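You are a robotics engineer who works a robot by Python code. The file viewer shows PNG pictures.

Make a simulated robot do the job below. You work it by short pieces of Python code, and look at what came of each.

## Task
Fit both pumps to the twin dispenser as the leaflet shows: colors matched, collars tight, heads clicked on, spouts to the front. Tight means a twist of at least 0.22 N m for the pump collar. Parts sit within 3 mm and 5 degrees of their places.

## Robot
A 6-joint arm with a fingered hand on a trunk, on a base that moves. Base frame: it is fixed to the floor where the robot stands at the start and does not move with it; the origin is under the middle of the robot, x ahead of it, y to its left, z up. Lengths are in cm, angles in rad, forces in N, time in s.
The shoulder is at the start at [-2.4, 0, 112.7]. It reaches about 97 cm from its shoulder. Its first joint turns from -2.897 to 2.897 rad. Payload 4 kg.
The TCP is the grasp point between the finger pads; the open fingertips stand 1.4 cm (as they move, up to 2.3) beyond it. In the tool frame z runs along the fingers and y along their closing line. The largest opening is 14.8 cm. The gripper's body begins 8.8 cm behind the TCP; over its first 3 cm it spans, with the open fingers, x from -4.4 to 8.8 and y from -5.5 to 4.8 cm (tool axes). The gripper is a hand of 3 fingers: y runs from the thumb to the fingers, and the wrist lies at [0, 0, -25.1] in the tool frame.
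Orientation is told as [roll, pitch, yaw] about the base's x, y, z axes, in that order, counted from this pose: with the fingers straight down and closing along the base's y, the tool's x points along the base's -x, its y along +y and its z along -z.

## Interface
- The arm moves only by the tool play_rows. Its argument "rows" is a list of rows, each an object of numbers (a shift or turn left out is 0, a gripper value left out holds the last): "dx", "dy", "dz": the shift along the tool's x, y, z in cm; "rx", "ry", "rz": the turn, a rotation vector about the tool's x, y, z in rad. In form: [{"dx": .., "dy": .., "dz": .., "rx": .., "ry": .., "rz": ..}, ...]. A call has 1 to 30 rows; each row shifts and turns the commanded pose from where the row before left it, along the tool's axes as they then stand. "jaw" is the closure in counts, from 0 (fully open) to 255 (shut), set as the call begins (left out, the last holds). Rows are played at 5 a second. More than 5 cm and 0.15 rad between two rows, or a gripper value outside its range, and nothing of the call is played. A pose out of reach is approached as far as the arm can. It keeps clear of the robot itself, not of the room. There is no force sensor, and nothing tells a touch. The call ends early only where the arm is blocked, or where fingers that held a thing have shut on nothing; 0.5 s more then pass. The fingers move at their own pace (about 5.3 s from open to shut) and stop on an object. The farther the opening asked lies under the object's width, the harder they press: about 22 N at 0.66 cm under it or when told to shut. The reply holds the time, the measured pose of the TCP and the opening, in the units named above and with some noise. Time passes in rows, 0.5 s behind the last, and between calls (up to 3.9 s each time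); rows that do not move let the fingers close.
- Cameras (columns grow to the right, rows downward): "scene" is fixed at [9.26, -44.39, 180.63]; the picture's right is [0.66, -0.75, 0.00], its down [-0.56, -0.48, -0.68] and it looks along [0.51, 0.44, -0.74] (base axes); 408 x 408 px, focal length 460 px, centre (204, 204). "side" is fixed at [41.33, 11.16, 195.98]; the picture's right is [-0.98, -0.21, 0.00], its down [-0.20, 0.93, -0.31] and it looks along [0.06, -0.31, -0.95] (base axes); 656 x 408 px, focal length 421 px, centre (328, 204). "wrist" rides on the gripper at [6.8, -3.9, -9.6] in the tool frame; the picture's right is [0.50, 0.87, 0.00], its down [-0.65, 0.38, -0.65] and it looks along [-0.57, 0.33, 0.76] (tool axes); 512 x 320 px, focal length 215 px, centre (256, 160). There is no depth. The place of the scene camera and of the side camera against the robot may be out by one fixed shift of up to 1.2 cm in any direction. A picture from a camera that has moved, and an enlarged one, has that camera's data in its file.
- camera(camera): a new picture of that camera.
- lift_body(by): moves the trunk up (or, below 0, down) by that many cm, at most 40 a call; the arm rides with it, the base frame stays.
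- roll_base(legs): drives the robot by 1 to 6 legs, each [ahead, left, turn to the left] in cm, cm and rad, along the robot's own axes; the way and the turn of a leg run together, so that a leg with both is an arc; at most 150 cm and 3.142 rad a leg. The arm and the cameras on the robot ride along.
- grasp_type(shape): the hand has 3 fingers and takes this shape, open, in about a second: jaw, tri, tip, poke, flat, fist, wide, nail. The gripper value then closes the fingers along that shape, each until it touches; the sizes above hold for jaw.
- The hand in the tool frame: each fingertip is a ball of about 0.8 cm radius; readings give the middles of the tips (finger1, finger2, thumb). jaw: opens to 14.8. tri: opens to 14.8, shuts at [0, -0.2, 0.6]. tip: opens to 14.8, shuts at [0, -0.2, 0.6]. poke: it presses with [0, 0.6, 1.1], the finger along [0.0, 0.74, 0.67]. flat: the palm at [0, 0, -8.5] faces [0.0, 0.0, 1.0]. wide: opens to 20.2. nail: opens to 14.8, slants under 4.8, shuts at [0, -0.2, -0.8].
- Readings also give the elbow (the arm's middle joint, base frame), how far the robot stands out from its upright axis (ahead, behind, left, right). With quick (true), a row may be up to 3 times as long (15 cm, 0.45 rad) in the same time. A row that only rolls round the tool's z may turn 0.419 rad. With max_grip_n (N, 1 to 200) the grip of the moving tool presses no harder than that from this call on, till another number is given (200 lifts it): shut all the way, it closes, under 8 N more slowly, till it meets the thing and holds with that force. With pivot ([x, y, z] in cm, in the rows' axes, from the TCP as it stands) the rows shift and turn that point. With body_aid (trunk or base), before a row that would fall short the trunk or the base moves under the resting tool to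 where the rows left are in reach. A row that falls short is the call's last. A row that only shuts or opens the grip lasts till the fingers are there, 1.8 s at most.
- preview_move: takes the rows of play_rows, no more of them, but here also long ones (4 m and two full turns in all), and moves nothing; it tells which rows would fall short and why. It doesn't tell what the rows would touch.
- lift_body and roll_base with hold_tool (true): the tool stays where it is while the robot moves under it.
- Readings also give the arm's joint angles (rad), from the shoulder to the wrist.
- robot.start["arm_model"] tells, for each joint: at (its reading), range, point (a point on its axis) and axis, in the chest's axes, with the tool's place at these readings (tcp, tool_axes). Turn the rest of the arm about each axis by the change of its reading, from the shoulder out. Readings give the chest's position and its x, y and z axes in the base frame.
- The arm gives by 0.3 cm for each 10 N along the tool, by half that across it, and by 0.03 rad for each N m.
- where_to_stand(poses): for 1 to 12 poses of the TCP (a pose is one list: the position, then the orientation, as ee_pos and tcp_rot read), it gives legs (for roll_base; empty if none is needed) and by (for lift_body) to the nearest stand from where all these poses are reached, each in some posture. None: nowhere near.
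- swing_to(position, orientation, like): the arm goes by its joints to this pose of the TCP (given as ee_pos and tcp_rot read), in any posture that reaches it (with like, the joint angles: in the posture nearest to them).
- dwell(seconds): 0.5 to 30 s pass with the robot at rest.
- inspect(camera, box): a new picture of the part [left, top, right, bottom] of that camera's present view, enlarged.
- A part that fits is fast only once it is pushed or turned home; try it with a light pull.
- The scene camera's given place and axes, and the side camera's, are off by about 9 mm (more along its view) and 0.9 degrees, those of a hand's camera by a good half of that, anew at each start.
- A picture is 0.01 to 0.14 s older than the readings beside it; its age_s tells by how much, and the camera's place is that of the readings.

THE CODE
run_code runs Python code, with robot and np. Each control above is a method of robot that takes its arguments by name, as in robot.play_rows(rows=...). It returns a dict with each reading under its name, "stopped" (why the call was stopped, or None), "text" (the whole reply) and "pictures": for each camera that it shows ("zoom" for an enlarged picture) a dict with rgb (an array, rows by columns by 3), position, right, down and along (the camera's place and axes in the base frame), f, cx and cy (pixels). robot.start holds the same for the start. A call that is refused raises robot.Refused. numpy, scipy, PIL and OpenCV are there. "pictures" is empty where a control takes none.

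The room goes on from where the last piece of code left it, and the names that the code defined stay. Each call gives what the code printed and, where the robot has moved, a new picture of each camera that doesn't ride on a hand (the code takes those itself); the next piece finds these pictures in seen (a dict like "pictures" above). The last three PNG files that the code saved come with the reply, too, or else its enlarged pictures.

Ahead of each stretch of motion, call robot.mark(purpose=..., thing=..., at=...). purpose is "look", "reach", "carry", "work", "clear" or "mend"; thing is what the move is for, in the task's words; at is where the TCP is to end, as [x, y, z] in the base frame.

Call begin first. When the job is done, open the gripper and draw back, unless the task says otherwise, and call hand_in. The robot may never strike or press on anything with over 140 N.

Request:
begin()

```text
The code runs in /workdir/runs/start0.
time: 0.0
ee_pos: [20.63, -36.33, 123.65]
tcp_rot: [0.001, 0.0, 0.0]
gripper_width: 14.81
shape: jaw
fingertips: [[7.09, 4.07, 0.67], [-7.06, 4.12, 0.64], [-0.08, -8.17, 0.55]]
joint angles: [1.112, 0.056, 0.0, 1.58, 0.119, 1.449, -2.693]
elbow: [5.33, -5.48, 149.14]
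trunk travel left (down, up): [-27.6, 4.1]
robot x, y, heading: [0.07, 0.02, 0.001]
stands out: [28.8, 27.7, 35.6, 45.5]
chest position: [-5.42, -0.14, 113.0]
chest axes: [[0.9914, 0.0, -0.1311], [0.0, 1.0, 0.0], [0.1311, 0.0, 0.9914]]
at 0 s; pictures: scene, side
```

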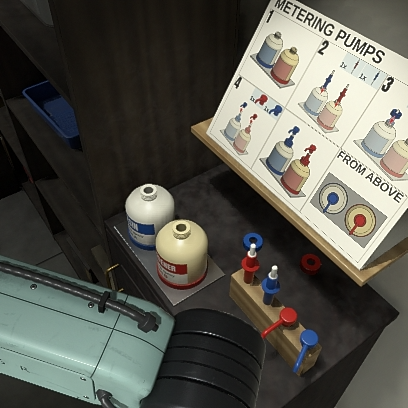

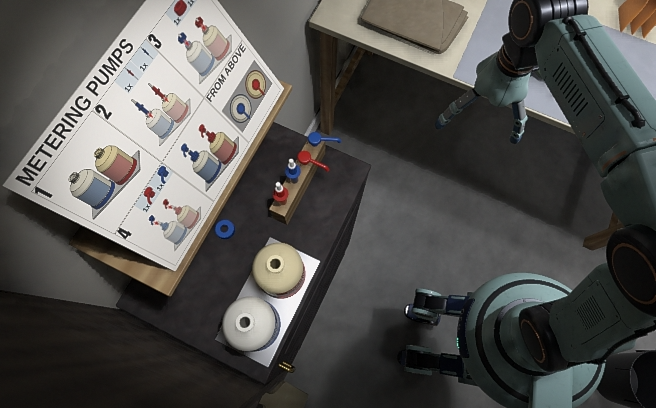

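```python
from PIL import Image
import json
print(robot.start.keys())
print(robot.start['text'])
print(robot.start['arm_model'])
def save(p,name,scale=1):
    im=Image.fromarray(np.asarray(p['rgb']).astype(np.uint8))
    if scale!=1: im=im.resize((int(im.width*scale),int(im.height*scale)),Image.LANCZOS)
    im.save(name)
r=robot.inspect(camera='side',box=[0,0,290,290])
p=r['pictures']['zoom']; print(p['rgb'].shape, {k:v for k,v in p.items() if k!='rgb'})
save(p,'a.png')
r=robot.inspect(camera='scene',box=[200,0,408,270])
p=r['pictures']['zoom']; print(p['rgb'].shape)
save(p,'b.png')
```

```text
dict_keys(['stopped', 'text', 'time', 'ee_pos', 'tcp_rot', 'gripper_width', 'shape', 'fingertips', 'joint angles', 'elbow', 'trunk travel left (down, up)', 'robot x, y, heading', 'stands out', 'chest position', 'chest axes', 'pictures', 'arm_model'])
time: 0.0
ee_pos: [20.63, -36.33, 123.65]
tcp_rot: [0.001, 0.0, 0.0]
gripper_width: 14.81
shape: jaw
fingertips: [[7.09, 4.07, 0.67], [-7.06, 4.12, 0.64], [-0.08, -8.17, 0.55]]
joint angles: [1.112, 0.056, 0.0, 1.58, 0.119, 1.449, -2.693]
elbow: [5.33, -5.48, 149.14]
trunk travel left (down, up): [-27.6, 4.1]
robot x, y, heading: [0.07, 0.02, 0.001]
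stands out: [28.8, 27.7, 35.6, 45.5]
chest position: [-5.42, -0.14, 113.0]
chest axes: [[0.9914, 0.0, -0.1311], [0.0, 1.0, 0.0], [0.1311, 0.0, 0.9914]]
{'at': [1.11125, 0.05585, 0.0, 1.57917, 0.11938, 1.44827, -2.69322], 'range': [[-2.86234, 2.86234], [-1.46608, 2.05949], [0.0, 0.0], [0.03491, 2.56563], [-2.86234, 2.86234], [-2.00713, 2.00713], [-3.00197, 3.00197]], 'point': [[3.0, 0.0, -16.75], [3.0, 0.0, 0.0], [3.28, -0.56, 11.21], [5.61, -5.28, 37.17], [10.62, -15.39, 40.25], [21.02, -36.41, 38.74], [21.94, -36.41, 31.8]], 'axis': [[0.0, 0.0, -1.0], [0.8962, 0.4436, 0.0], [0.0, 0.0, 0.0], [0.8962, 0.4436, 0.0], [0.4427, -0.8944, -0.0643], [0.8933, 0.4336, 0.1188], [0.1319, -0.0001, -0.9913]], 'slides': [False, False, False, False, False, False, False], 'tcp': [24.33, -36.41, 13.89], 'tool_axes': [[-0.9913, -0.0001, -0.1319], [-0.0001, 1.0, -0.0001], [0.1319, -0.0001, -0.9913]]}
(408, 656, 3) {'position': array([ 41.33,  11.16, 195.98]), 'right': array([-0.9783, -0.2071,  0.    ]), 'down': array([-0.1967,  0.9291, -0.3132]), 'along': array([ 0.0649, -0.3064, -0.9497]), 'f': 592.7, 'cx': 461.5, 'cy': 287.0, 'age_s': 0.108}
(408, 408, 3)
at 0 s; pictures: a.png, b.png
```

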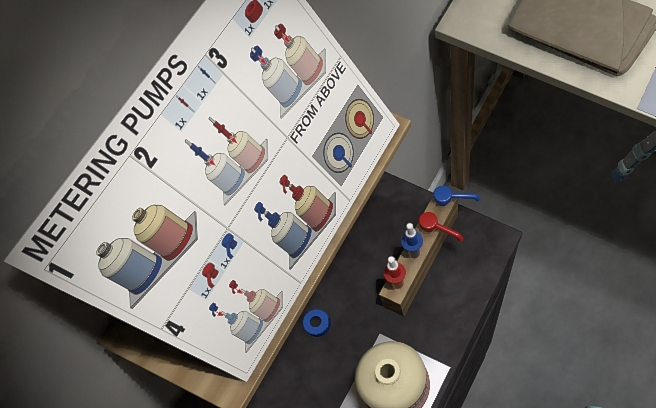

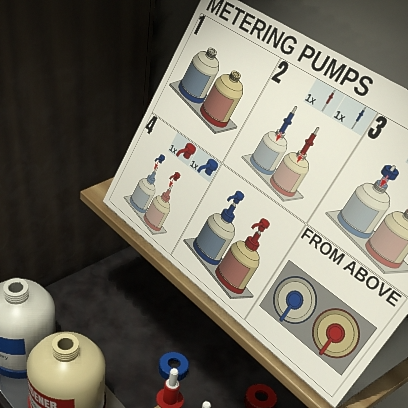

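```python
def zoom(cam,box,name,scale=2):
    r=robot.inspect(camera=cam,box=box)
    p=r['pictures']['zoom']
    if name: save(p,name,scale)
    return p
def rot(name,ang):
    im=Image.open(name).rotate(ang,Image.BICUBIC,expand=True); im.save(name)
zoom('side',[105,45,205,145],'a.png'); rot('a.png',-50)
zoom('side',[150,0,250,100],'b.png'); rot('b.png',-50)
zoom('side',[115,160,215,260],'c.png'); rot('c.png',-50)
```

```text
at 0 s; pictures: a.png, b.png, c.png
```

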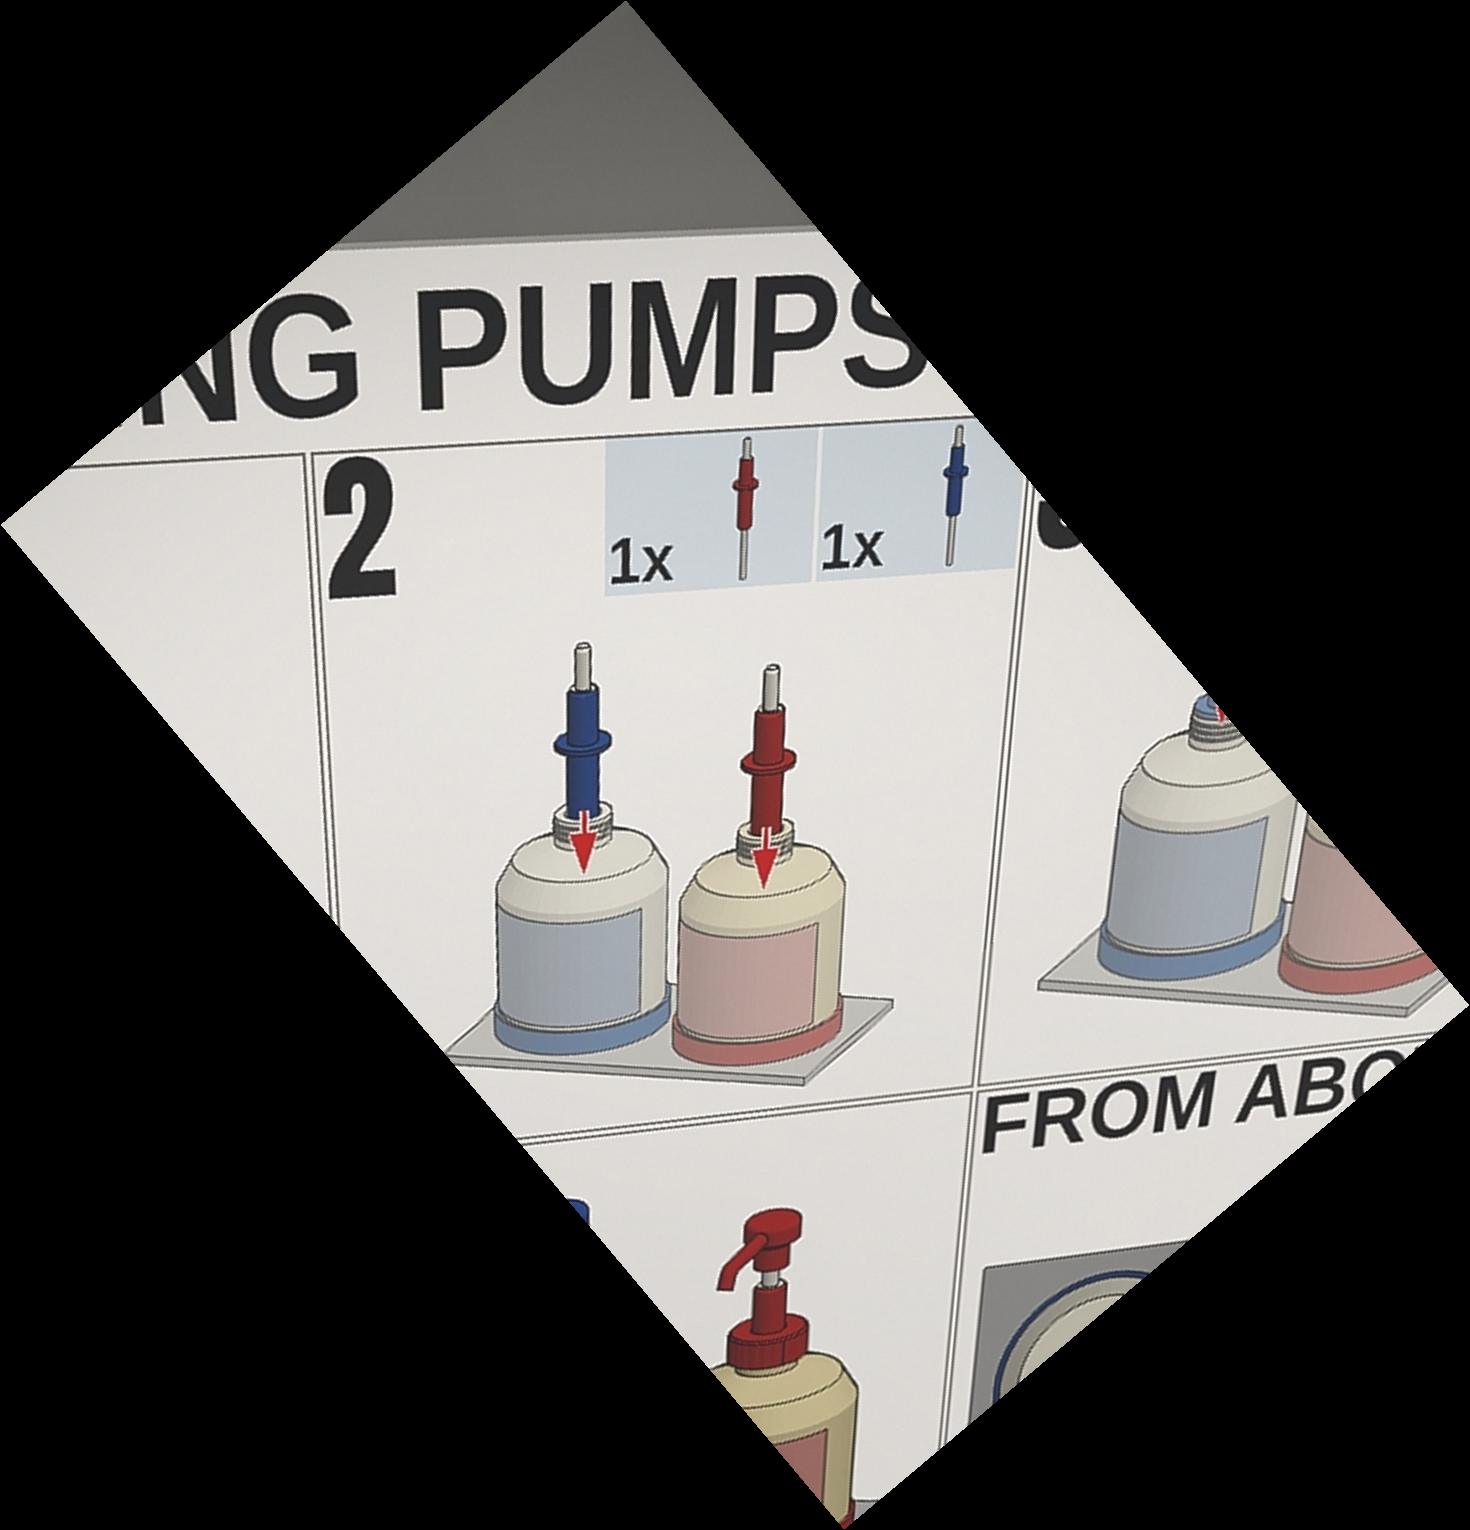

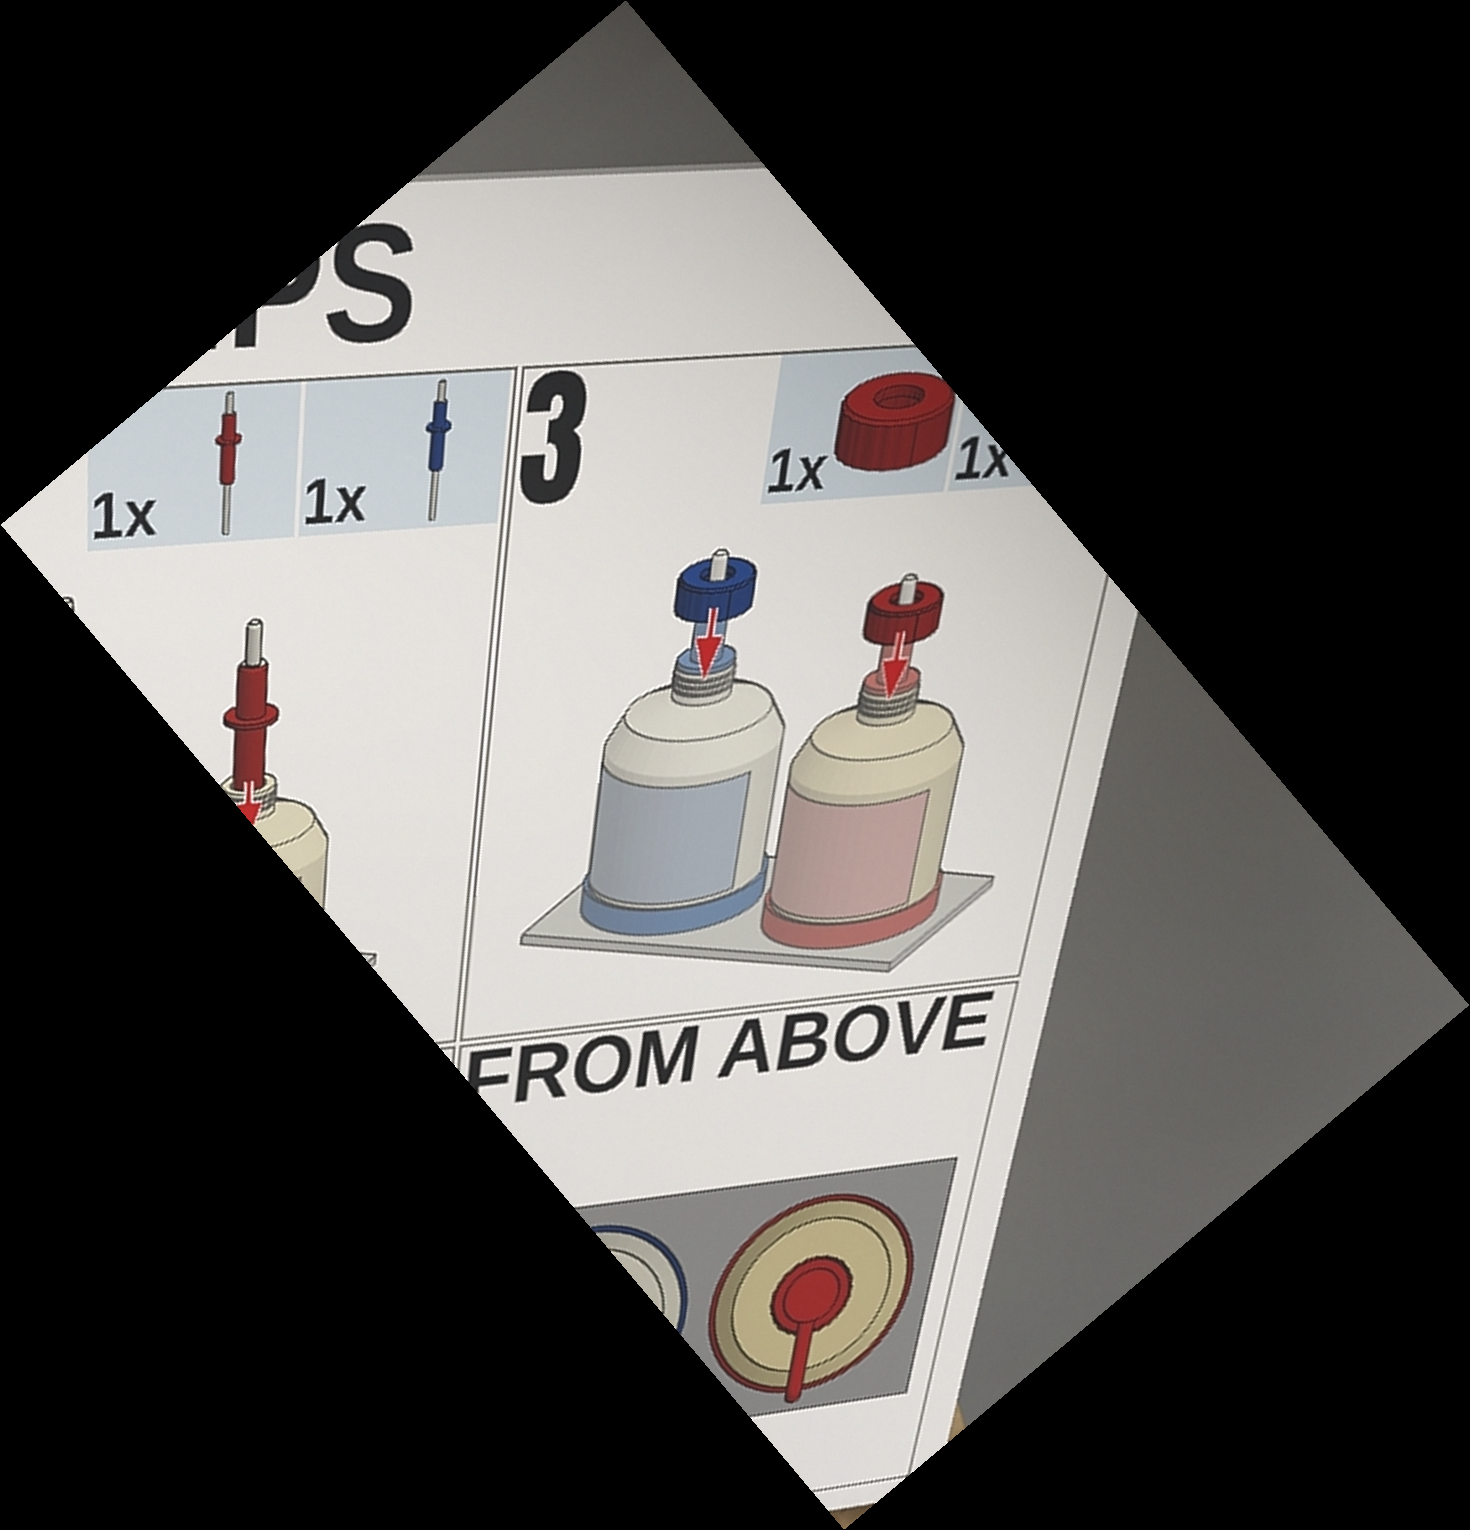

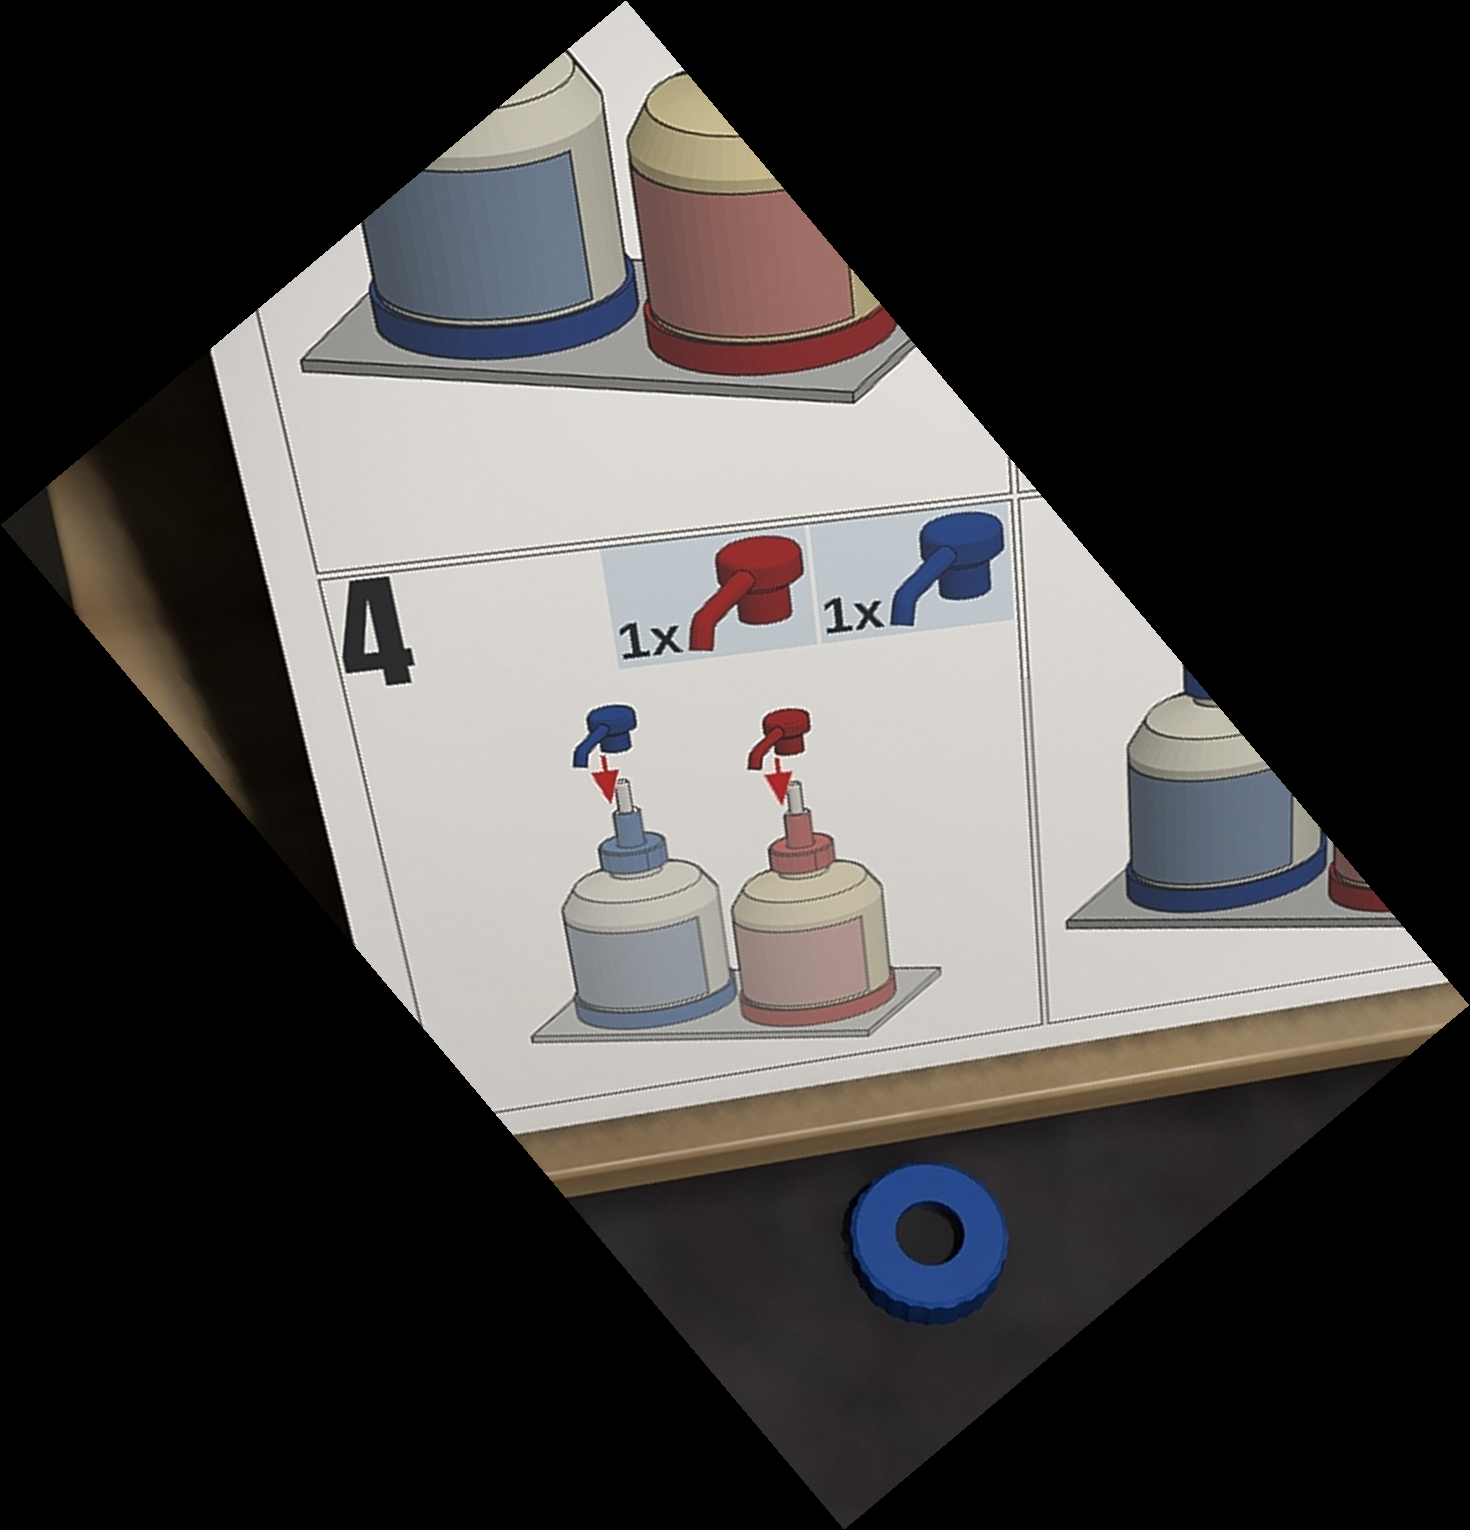

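```python
Z={}
Z['sc_rack']=zoom('scene',[220,225,340,380],'a.png')
Z['si_rack']=zoom('side',[255,125,355,225],'b.png')
w=robot.camera(camera='wrist')['pictures']['wrist']; save(w,'c.png',2)
print({k:v for k,v in w.items() if k!='rgb'})
```

```text
{'position': array([ 13.77, -40.26, 133.32]), 'right': array([-5.012e-01,  8.654e-01, -4.000e-04]), 'down': array([0.6534, 0.3788, 0.6554]), 'along': array([ 0.5673,  0.3282, -0.7552]), 'f': 215.4, 'cx': 256.0, 'cy': 160.0, 'age_s': 0.113}
at 0 s; pictures: a.png, b.png, c.png
```

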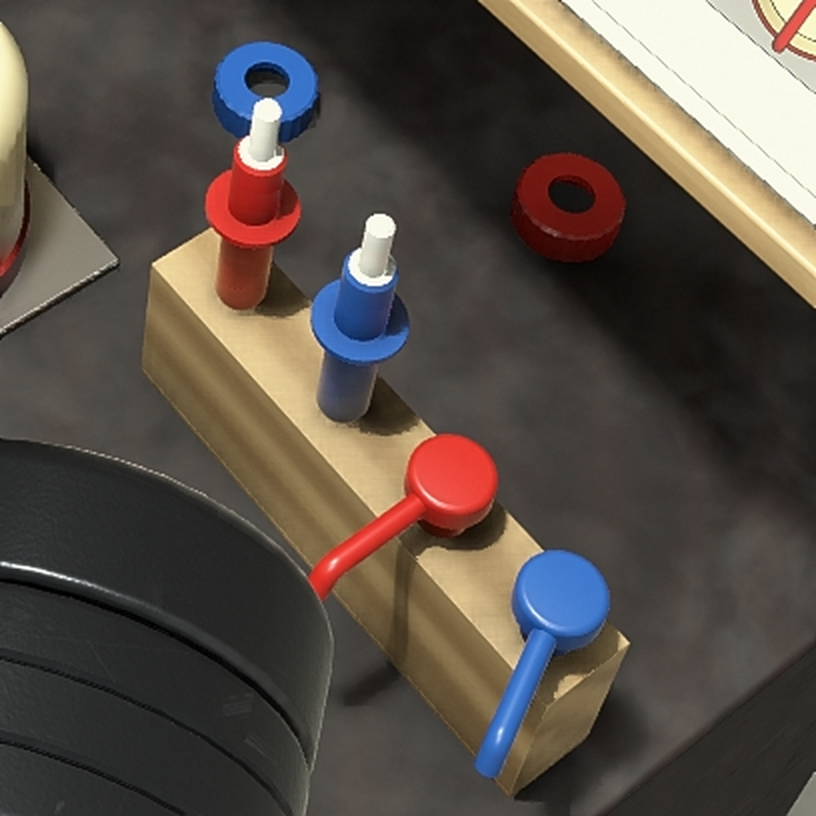

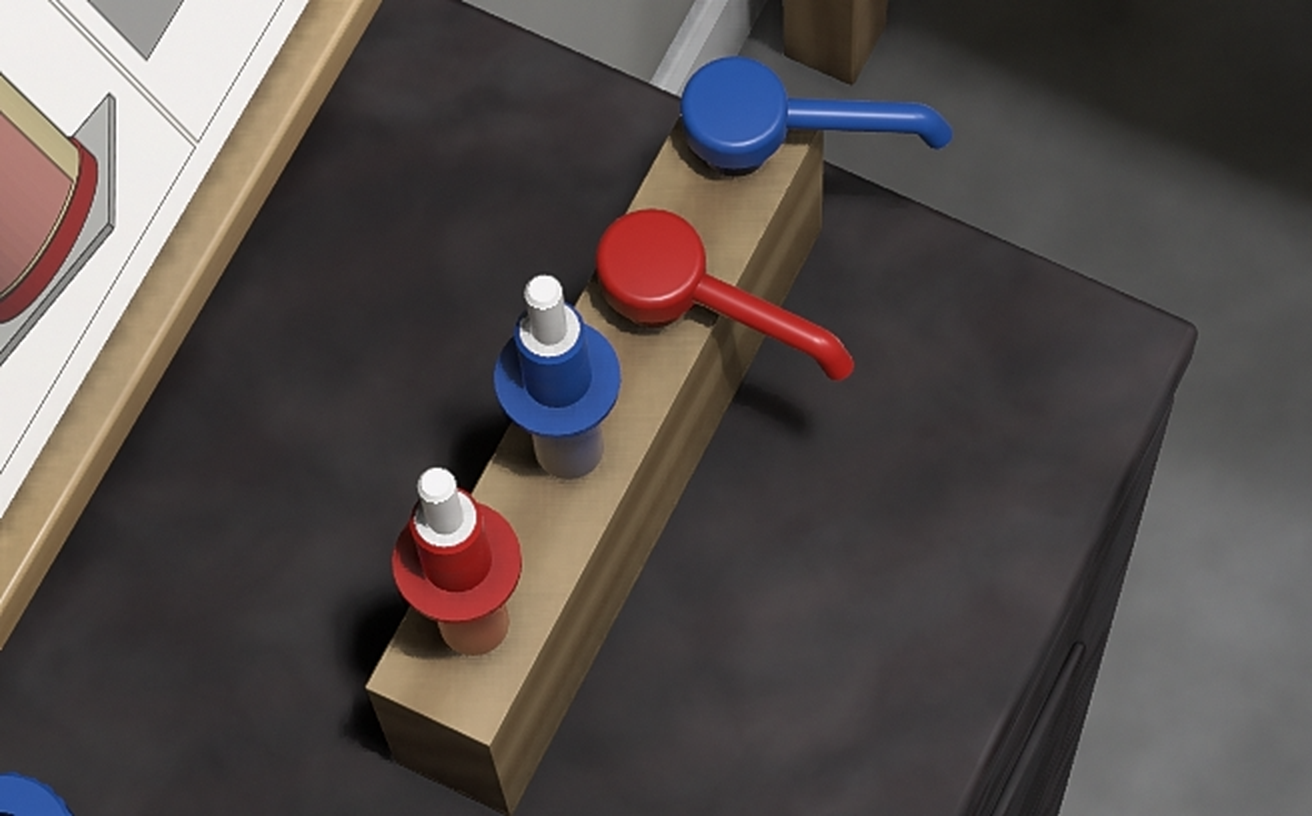

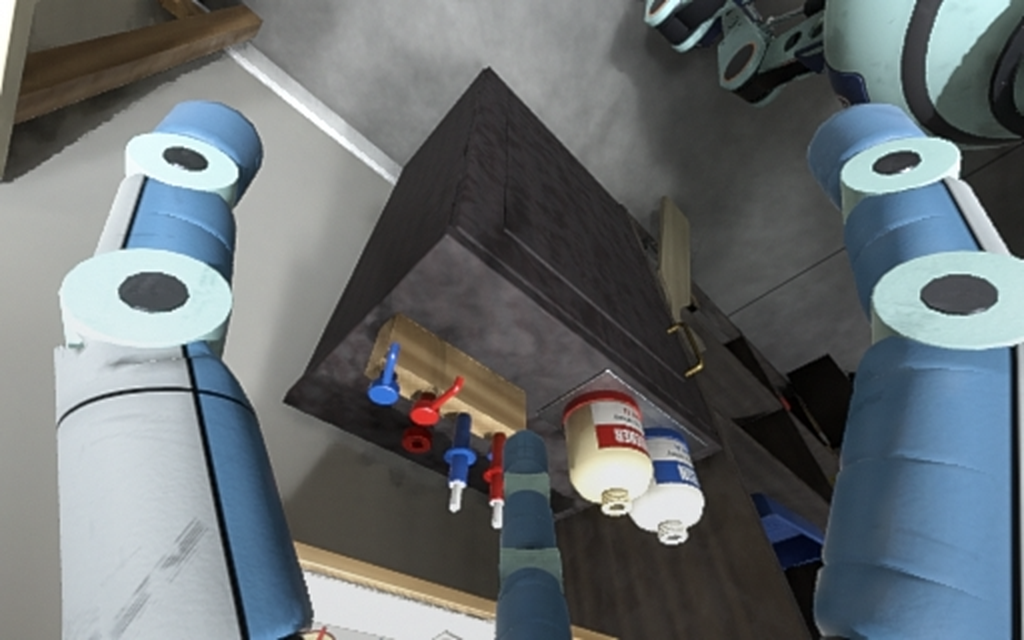

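```python
Z['sc_bot']=zoom('scene',[100,175,235,310],'a.png')
Z['si_bot']=zoom('side',[200,215,340,385],'b.png')
Z['w0']=zoom('wrist',[170,150,370,280],'c.png')
for k,p in Z.items(): print(k,{a:b for a,b in p.items() if a!='rgb'})
```

```text
sc_rack {'position': array([  9.26, -44.39, 180.63]), 'right': array([ 0.6565, -0.7543,  0.    ]), 'down': array([-0.5555, -0.4835, -0.6765]), 'along': array([ 0.5103,  0.4441, -0.7365]), 'f': 1210.3, 'cx': 3.9, 'cy': -55.3, 'age_s': 0.105}
si_rack {'position': array([ 41.33,  11.16, 195.98]), 'right': array([-0.9783, -0.2071,  0.    ]), 'down': array([-0.1967,  0.9291, -0.3132]), 'along': array([ 0.0649, -0.3064, -0.9497]), 'f': 1718.7, 'cx': 421.8, 'cy': 322.3, 'age_s': 0.108}
sc_bot {'position': array([  9.26, -44.39, 180.63]), 'right': array([ 0.6565, -0.7543,  0.    ]), 'down': array([-0.5555, -0.4835, -0.6765]), 'along': array([ 0.5103,  0.4441, -0.7365]), 'f': 1389.6, 'cx': 314.3, 'cy': 87.6, 'age_s': 0.105}
si_bot {'position': array([ 41.33,  11.16, 195.98]), 'right': array([-0.9783, -0.2071,  0.    ]), 'down': array([-0.1967,  0.9291, -0.3132]), 'along': array([ 0.0649, -0.3064, -0.9497]), 'f': 1011.0, 'cx': 467.2, 'cy': -26.4, 'age_s': 0.108}
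w0 {'position': array([ 13.77, -40.26, 133.32]), 'right': array([-5.012e-01,  8.654e-01, -4.000e-04]), 'down': array([0.6534, 0.3788, 0.6554]), 'along': array([ 0.5673,  0.3282, -0.7552]), 'f': 530.1, 'cx': 221.5, 'cy': 24.6, 'age_s': 0.113}
at 0 s; pictures: a.png, b.png, c.png
```

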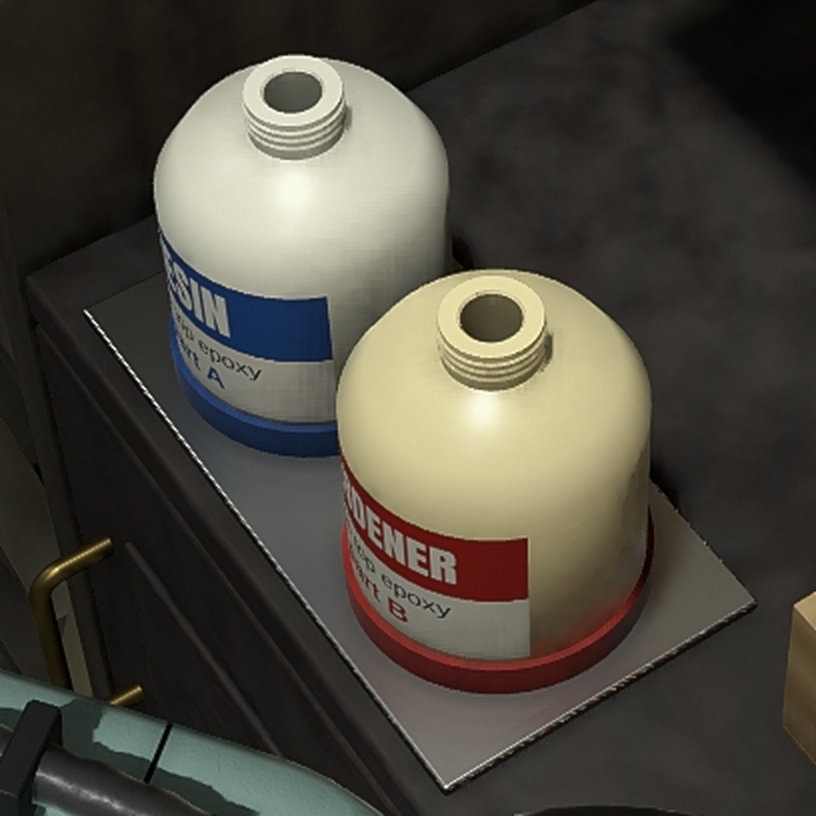

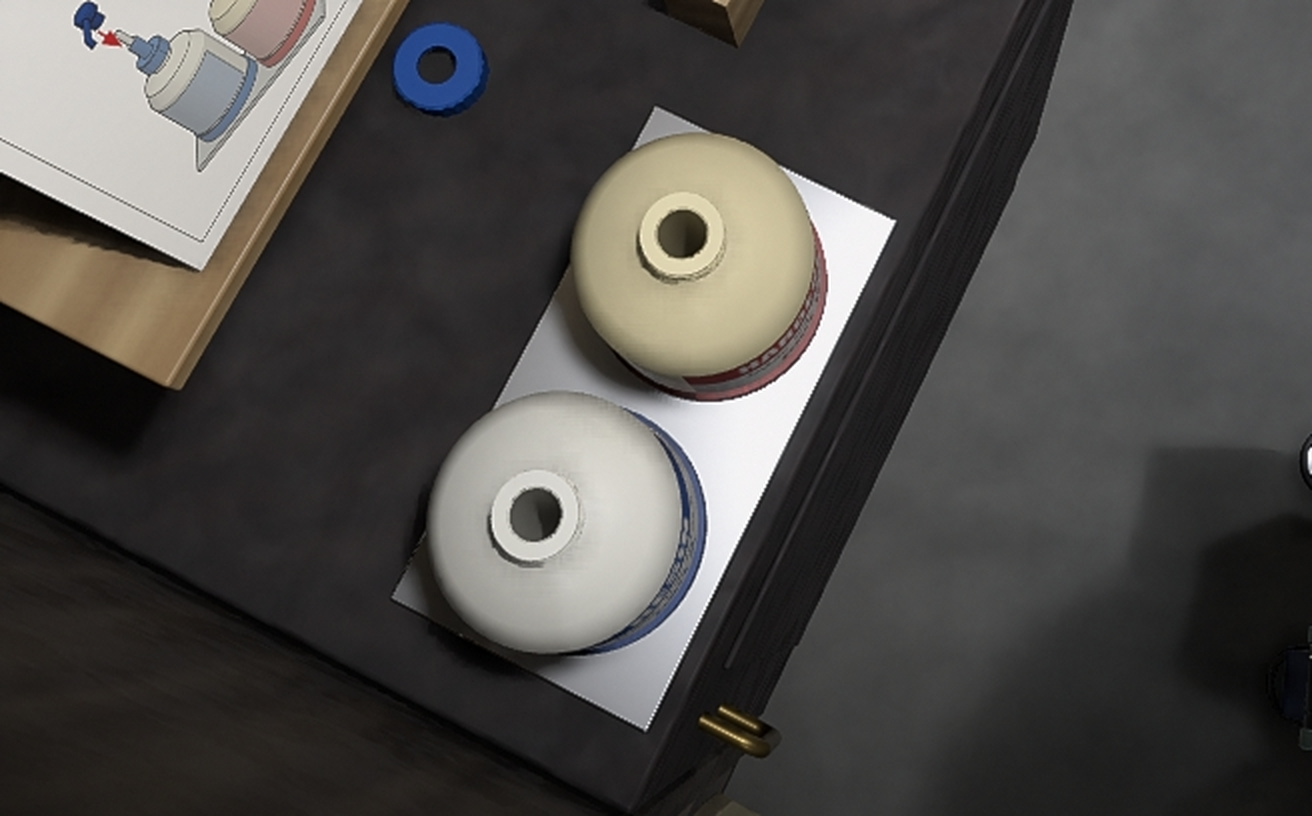

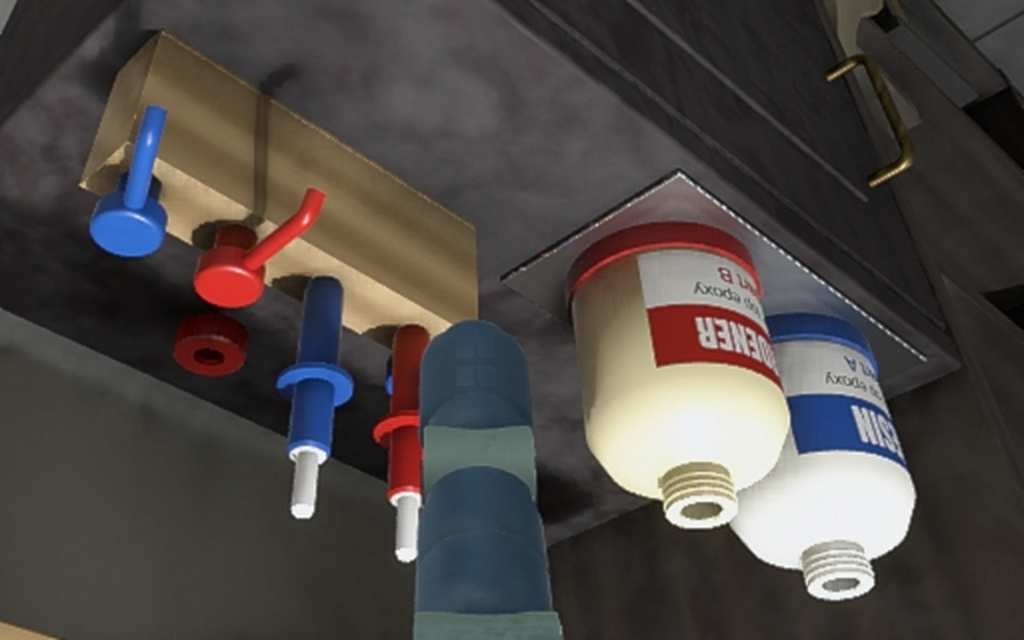

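```python
from scipy.spatial.transform import Rotation as Rot
from scipy.optimize import least_squares
np.set_printoptions(precision=2,suppress=True,linewidth=150)
R0=np.diag([-1.,1,-1])
def Rtool(rpy): return Rot.from_euler('xyz',rpy).as_matrix()@R0
def camR(p):
    M=np.array([p['right'],p['down'],p['along']]).T
    U,S,Vt=np.linalg.svd(M); return U@Vt
KIND={'sc_rack':'scene','sc_bot':'scene','si_rack':'side','si_bot':'side','w0':'wrist'}
OBS=[]
def ob(pt,**kw):
    for k,v in kw.items(): OBS.append((pt,k,np.array(v,float)/2))
ob('neckB',sc_bot=(293.5,91),si_bot=(535,515),w0=(840.5,584))
ob('neckR',sc_bot=(492,317),si_bot=(681.5,234),w0=(701.5,510))
ob('stemR',sc_rack=(267,110),si_rack=(436.5,484),w0=(406,554))
ob('stemB',sc_rack=(381,226),si_rack=(543.5,292),w0=(302,511))
ob('headR',sc_rack=(453,475),si_rack=(651,259),w0=(228.5,287))
ob('headB',sc_rack=(562.5,592),si_rack=(733,103),w0=(127,233))
ob('colB',sc_rack=(267,79),si_bot=(436.5,64))
ob('colR',sc_rack=(571,193),w0=(209,355))
ob('plFR',sc_bot=(447,789),si_bot=(895,220),w0=(679,172))
ob('plBR',sc_bot=(755,601),si_bot=(655,107),w0=(501,279))
ob('plFL',sc_bot=(84,312),si_bot=(647,730),w0=(926,358))
ob('rkTFL',sc_rack=(152,265),si_rack=(490,743))
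ob('rkTBR',sc_rack=(629,642),w0=(80,186))
ob('rkBFR',sc_rack=(514,797),w0=(161,31),si_rack=(822,225))
ob('rkBFL',sc_rack=(142,370),si_rack=(510,815),w0=(476,227))
CAL={'scene':np.zeros(6),'side':np.zeros(6),'wrist':np.zeros(6)}
def campose(p,kind,cal=None):
    c=(cal or CAL)[kind]; R=camR(p)
    return np.array(p['position'])+R@c[:3], R@Rot.from_rotvec(c[3:]).as_matrix()
def proj(p,kind,X,cal=None):
    o,R=campose(p,kind,cal); v=(np.asarray(X,float)-o)@R
    return np.stack([p['cx']+p['f']*v[...,0]/v[...,2],p['cy']+p['f']*v[...,1]/v[...,2]],-1)
def ray(p,kind,uv):
    o,R=campose(p,kind); d=R@np.array([(uv[0]-p['cx'])/p['f'],(uv[1]-p['cy'])/p['f'],1]); return o,d/np.linalg.norm(d)
def tri(rays):
    A=np.zeros((3,3));b=np.zeros(3)
    for o,d in rays:
        M=np.eye(3)-np.outer(d,d);A+=M;b+=M@o
    return np.linalg.solve(A,b)
def atz(p,kind,uv,z):
    o,d=ray(p,kind,uv); return o+d*(z-o[2])/d[2]
PT={}
def BA(verbose=True):
    names=sorted({o[0] for o in OBS}); names=[n for n in names if sum(o[0]==n for o in OBS)>1]
    X0=np.array([tri([ray(Z[k],KIND[k],uv) for (q,k,uv) in OBS if q==n]) for n in names])
    ks=['scene','side','wrist']
    obs=[o for o in OBS if o[0] in names]
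    def res(x):
        cal={k:x[6*i:6*i+6] for i,k in enumerate(ks)}; X=x[18:].reshape(-1,3); r=[]
        for q,k,uv in obs:
            r+=list((proj(Z[k],KIND[k],X[names.index(q)],cal)-uv)/0.7)
        for k in ks:
            s=[1.0]*3+[0.012]*3 if k!='wrist' else [0.35]*3+[0.007]*3
            r+=list(cal[k]/s)
        return np.array(r)
    s=least_squares(res,np.r_[CAL['scene'],CAL['side'],CAL['wrist'],X0.ravel()],x_scale='jac')
    for i,k in enumerate(ks): CAL[k]=s.x[6*i:6*i+6]
    sd=np.sqrt(np.diag(np.linalg.inv(s.jac.T@s.jac)))
    for i,n in enumerate(names):
        PT[n]=s.x[18+3*i:21+3*i]
        if verbose: print(n,PT[n],sd[18+3*i:21+3*i])
    for k in ks: print(k,CAL[k][:3],np.degrees(CAL[k][3:]))
    rr=s.fun[:2*len(obs)].reshape(-1,2); print('rms',np.sqrt((rr**2).mean()),[(o[0],o[1],r_) for o,r_ in zip(obs,rr) if np.abs(r_).max()>2])
BA()
```

```text
colB [70.34 -9.2  94.36] [0.82 0.59 0.82]
colR [ 74.21 -22.9   94.06] [0.91 0.54 0.89]
headB [ 52.74 -33.84 103.36] [0.63 0.43 0.67]
headR [ 54.03 -28.45 103.36] [0.63 0.44 0.67]
neckB [ 57.07  11.39 107.62] [0.67 0.69 0.67]
neckR [ 53.95  -1.38 107.61] [0.62 0.58 0.64]
plBR [59.08 -9.68 92.81] [0.71 0.56 0.82]
plFL [51.89 19.83 92.97] [0.68 0.8  0.85]
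plFR [45.55 -6.46 92.95] [0.59 0.56 0.79]
rkBFL [ 55.59 -13.76  92.68] [0.67 0.53 0.81]
rkBFR [ 50.33 -35.37  92.79] [0.64 0.45 0.82]
rkTBR [ 54.2  -36.23 100.52] [0.66 0.44 0.72]
rkTFL [ 55.56 -13.81 100.51] [0.65 0.51 0.71]
stemB [ 55.35 -23.09 112.2 ] [0.62 0.44 0.57]
stemR [ 56.79 -17.22 112.22] [0.63 0.47 0.57]
scene [ 0.3  -0.9   0.77] [ 0.12  0.76 -0.22]
side [ 0.26  0.32 -0.08] [-0.4   0.68 -0.18]
wrist [-0.04 -0.1  -0.08] [-0.24  0.11  0.01]
rms 0.3880746991824589 []
at 0 s; pictures: none, as the robot has not moved
```

```python
Z['sc_sh']=zoom('scene',[180,90,280,190],'a.png',2); KIND['sc_sh']='scene'
Z['si_sh']=zoom('side',[0,0,330,330],'b.png',2); KIND['si_sh']='side'
Z['sc_sh2']=zoom('scene',[290,200,408,330],'c.png',2); KIND['sc_sh2']='scene'
```

```text
at 0 s; pictures: a.png, b.png, c.png
```

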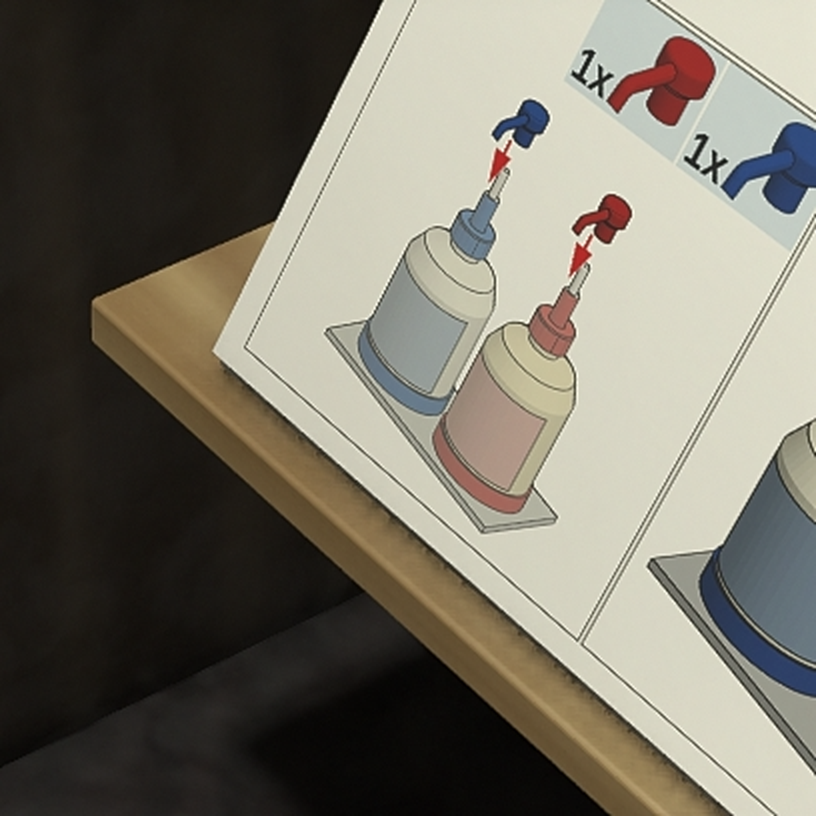

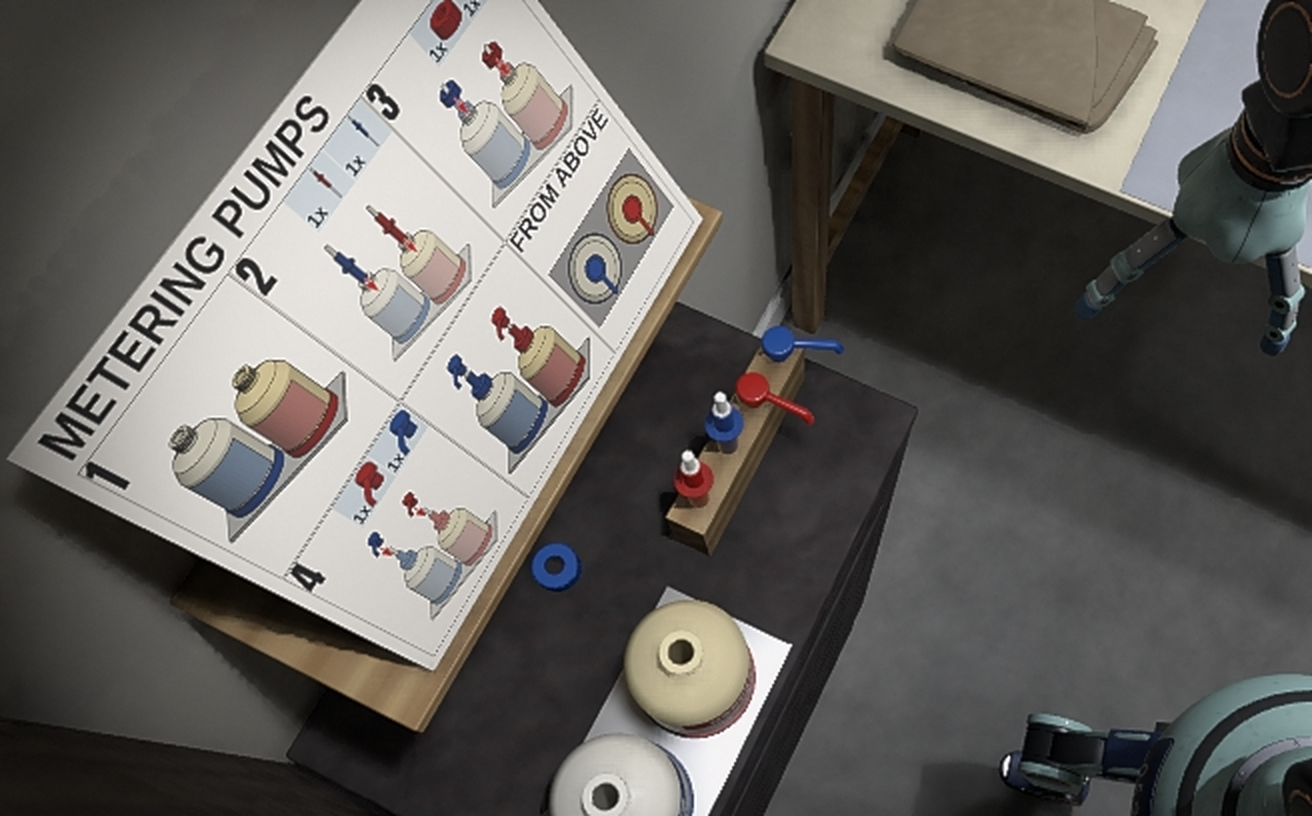

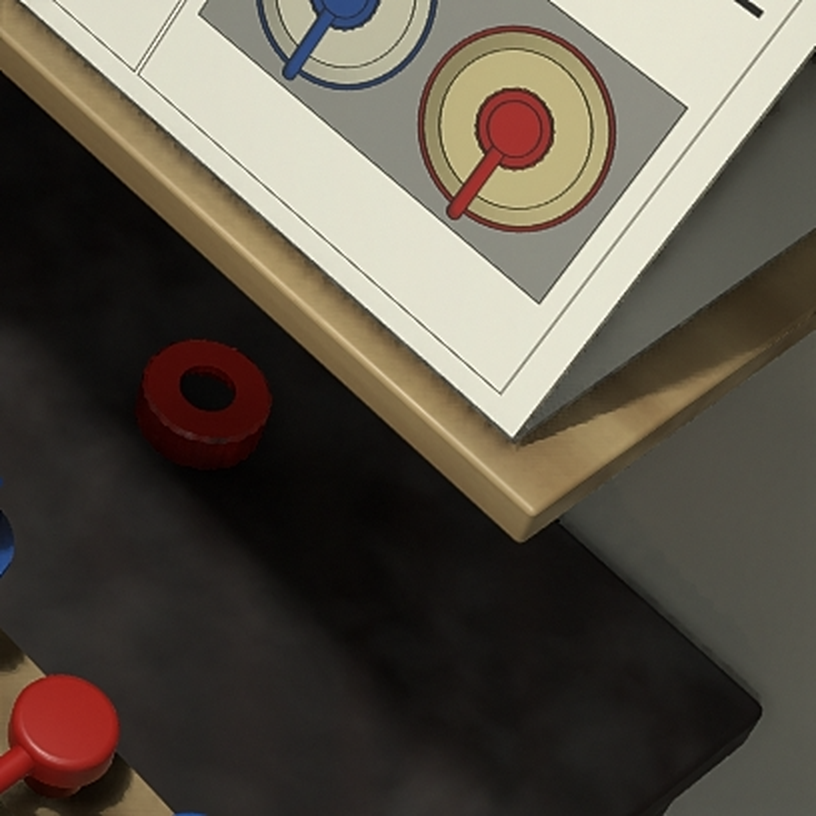

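```python
ob('shL',sc_sh=(93,301),si_sh=(417,729),si_bot=(168,384))
ob('shR',sc_sh2=(530,513),si_sh=(722,211))
ob('lfL',sc_sh=(214,353),si_sh=(434,670),si_bot=(201,270))
ob('lfR',sc_sh2=(512,437),si_sh=(703,219))
ob('lfM',sc_sh=(581,641),si_sh=(529,497))
BA()
ang=np.arctan2(*(PT['plFL']-PT['plFR'])[[1,0]])-np.pi/2; print(np.degrees(ang), np.degrees(np.arctan2(*(PT['shL']-PT['shR'])[[1,0]])-np.pi/2), np.degrees(np.arctan2(*(PT['neckB']-PT['neckR'])[[1,0]])-np.pi/2))
RC=Rot.from_euler('z',ang).as_matrix()
for n,v in PT.items(): print(n,v@RC)
for n,k,uv,z in [('cFR','si_sh',(917,409),92.6),('cBL','si_sh',(287,755),92.6),('cBR','sc_sh2',(762,708),92.6),('cFL','sc_bot',(27,277),92.6),('shBL','si_sh',(171,600),PT['shL'][2])]:
    print(n,atz(Z[k],KIND[k],np.array(uv)/2,z)@RC)
def onaxis(k,uv,xy):
    o,d=ray(Z[k],KIND[k],np.array(uv)/2); t=((np.array(xy[:2])-o[:2])@d[:2])/(d[:2]@d[:2]); return o+t*d
def size(k,px,X):
    o,R=campose(Z[k],KIND[k]); return px/2*((X-o)@R)[2]/Z[k]['f']
for nm,uv,px in [('body top',(372,267),48),('flange',(361,319),98),('body bottom',(343,399),52)]:
    X=onaxis('sc_rack',uv,PT['stemB']); print(nm,X,size('sc_rack',px,X))
for nm,uv,px in [('stem',(543.5,292),38),('body top',(550,329),68),('flange',(558,375),126),('body bottom',(570,447),68)]:
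    X=onaxis('si_rack',uv,PT['stemB']); print(nm,X,size('si_rack',px,X))
print('neck',size('si_bot',87,PT['neckB']),size('si_bot',53,PT['neckB']),'collar',size('si_bot',90,PT['colB']),size('si_bot',39,PT['colB']),'head',size('si_rack',109,PT['headR']))
print(atz(Z['si_rack'],'side',(826/2,345/2),102.3)-PT['headR'], atz(Z['si_rack'],'side',(922/2,117/2),102.3)-PT['headB'])
```

```text
colB [70.38 -9.19 94.35] [0.82 0.59 0.82]
colR [ 74.24 -22.9   94.07] [0.9  0.54 0.88]
headB [ 52.8  -33.84 103.33] [0.62 0.43 0.67]
headR [ 54.08 -28.43 103.33] [0.63 0.44 0.66]
lfL [ 69.57   5.43 119.31] [0.75 0.65 0.57]
lfM [ 66.39  -8.72 120.06] [0.71 0.53 0.54]
lfR [ 59.4  -35.74 119.41] [0.66 0.41 0.53]
neckB [ 57.09  11.4  107.65] [0.67 0.69 0.66]
neckR [ 53.98  -1.37 107.63] [0.62 0.57 0.63]
plBR [59.12 -9.67 92.81] [0.71 0.56 0.81]
plFL [51.9  19.82 93.01] [0.68 0.8  0.83]
plFR [45.58 -6.45 92.96] [0.58 0.55 0.78]
rkBFL [ 55.63 -13.75  92.67] [0.67 0.53 0.8 ]
rkBFR [ 50.39 -35.37  92.75] [0.64 0.45 0.82]
rkTBR [ 54.26 -36.23 100.49] [0.66 0.44 0.71]
rkTFL [ 55.6  -13.8  100.51] [0.65 0.51 0.7 ]
shL [ 69.64   9.7  118.75] [0.76 0.69 0.59]
shR [ 58.05 -37.13 118.84] [0.65 0.41 0.54]
stemB [ 55.4  -23.08 112.19] [0.61 0.44 0.57]
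stemR [ 56.83 -17.2  112.22] [0.63 0.47 0.57]
scene [ 0.32 -0.98  0.75] [ 0.09  0.75 -0.22]
side [ 0.25  0.33 -0.03] [-0.4   0.66 -0.22]
wrist [-0.04 -0.11 -0.09] [-0.27  0.1   0.02]
rms 0.36263467001906635 []
-13.525288695668532 -13.899069324416713 -13.692500306709222
colB [70.58  7.53 94.35]
colR [77.54 -4.9  94.07]
headB [ 59.25 -20.55 103.33]
headR [ 59.23 -15.   103.33]
neckB [ 52.84  24.43 107.65]
neckR [ 52.8   11.29 107.63]
plBR [59.74  4.42 92.81]
plFL [45.83 31.41 93.01]
plFR [45.83  4.39 92.96]
rkBFL [57.31 -0.36 92.67]
rkBFR [ 57.27 -22.6   92.75]
rkTBR [ 61.23 -22.53 100.49]
rkTFL [ 57.28  -0.41 100.51]
stemB [ 59.26  -9.48 112.19]
stemR [ 59.28  -3.43 112.22]
lfL [ 66.38  21.55 119.31]
lfM [ 66.59   7.05 120.06]
lfR [ 66.11 -20.86 119.41]
shL [ 65.44  25.72 118.75]
shR [ 65.13 -22.52 118.84]
cFR [ 44.75 -24.54  92.6 ]
cBL [84.9  34.82 92.6 ]
cBR [ 84.51 -24.97  92.6 ]
cFL [44.91 34.81 92.6 ]
shBL [ 87.07  25.49 118.75]
body top [ 55.4  -23.08 109.71] 1.6784767708431485
flange [ 55.4  -23.09 106.39] 3.5255955984736387
body bottom [ 55.4  -23.08 100.87] 1.9579048282496525
stem [ 55.39 -23.08 112.17] 1.00465844848884
body top [ 55.39 -23.08 109.68] 1.8445669995116893
flange [ 55.4  -23.08 106.41] 3.53204095734865
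body bottom [ 55.41 -23.07 100.83] 2.0111850714013895
neck 3.650415630993004 2.223816418880795 collar 4.64783037558795 2.014059829421445 head 3.1974839377747712
[-5.51  1.18 -1.03] [-5.5  -1.29 -1.03]
at 0 s; pictures: none, as the robot has not moved
```

```python
Z['si_hand']=zoom('side',[425,0,605,150],'a.png',2); KIND['si_hand']='side'
zoom('side',[380,220,656,408],'b.png',1.5)
r=robot.camera(camera='wrist'); print(r['text'])
```

```text
taken
at 0 s; pictures: a.png, b.png
```

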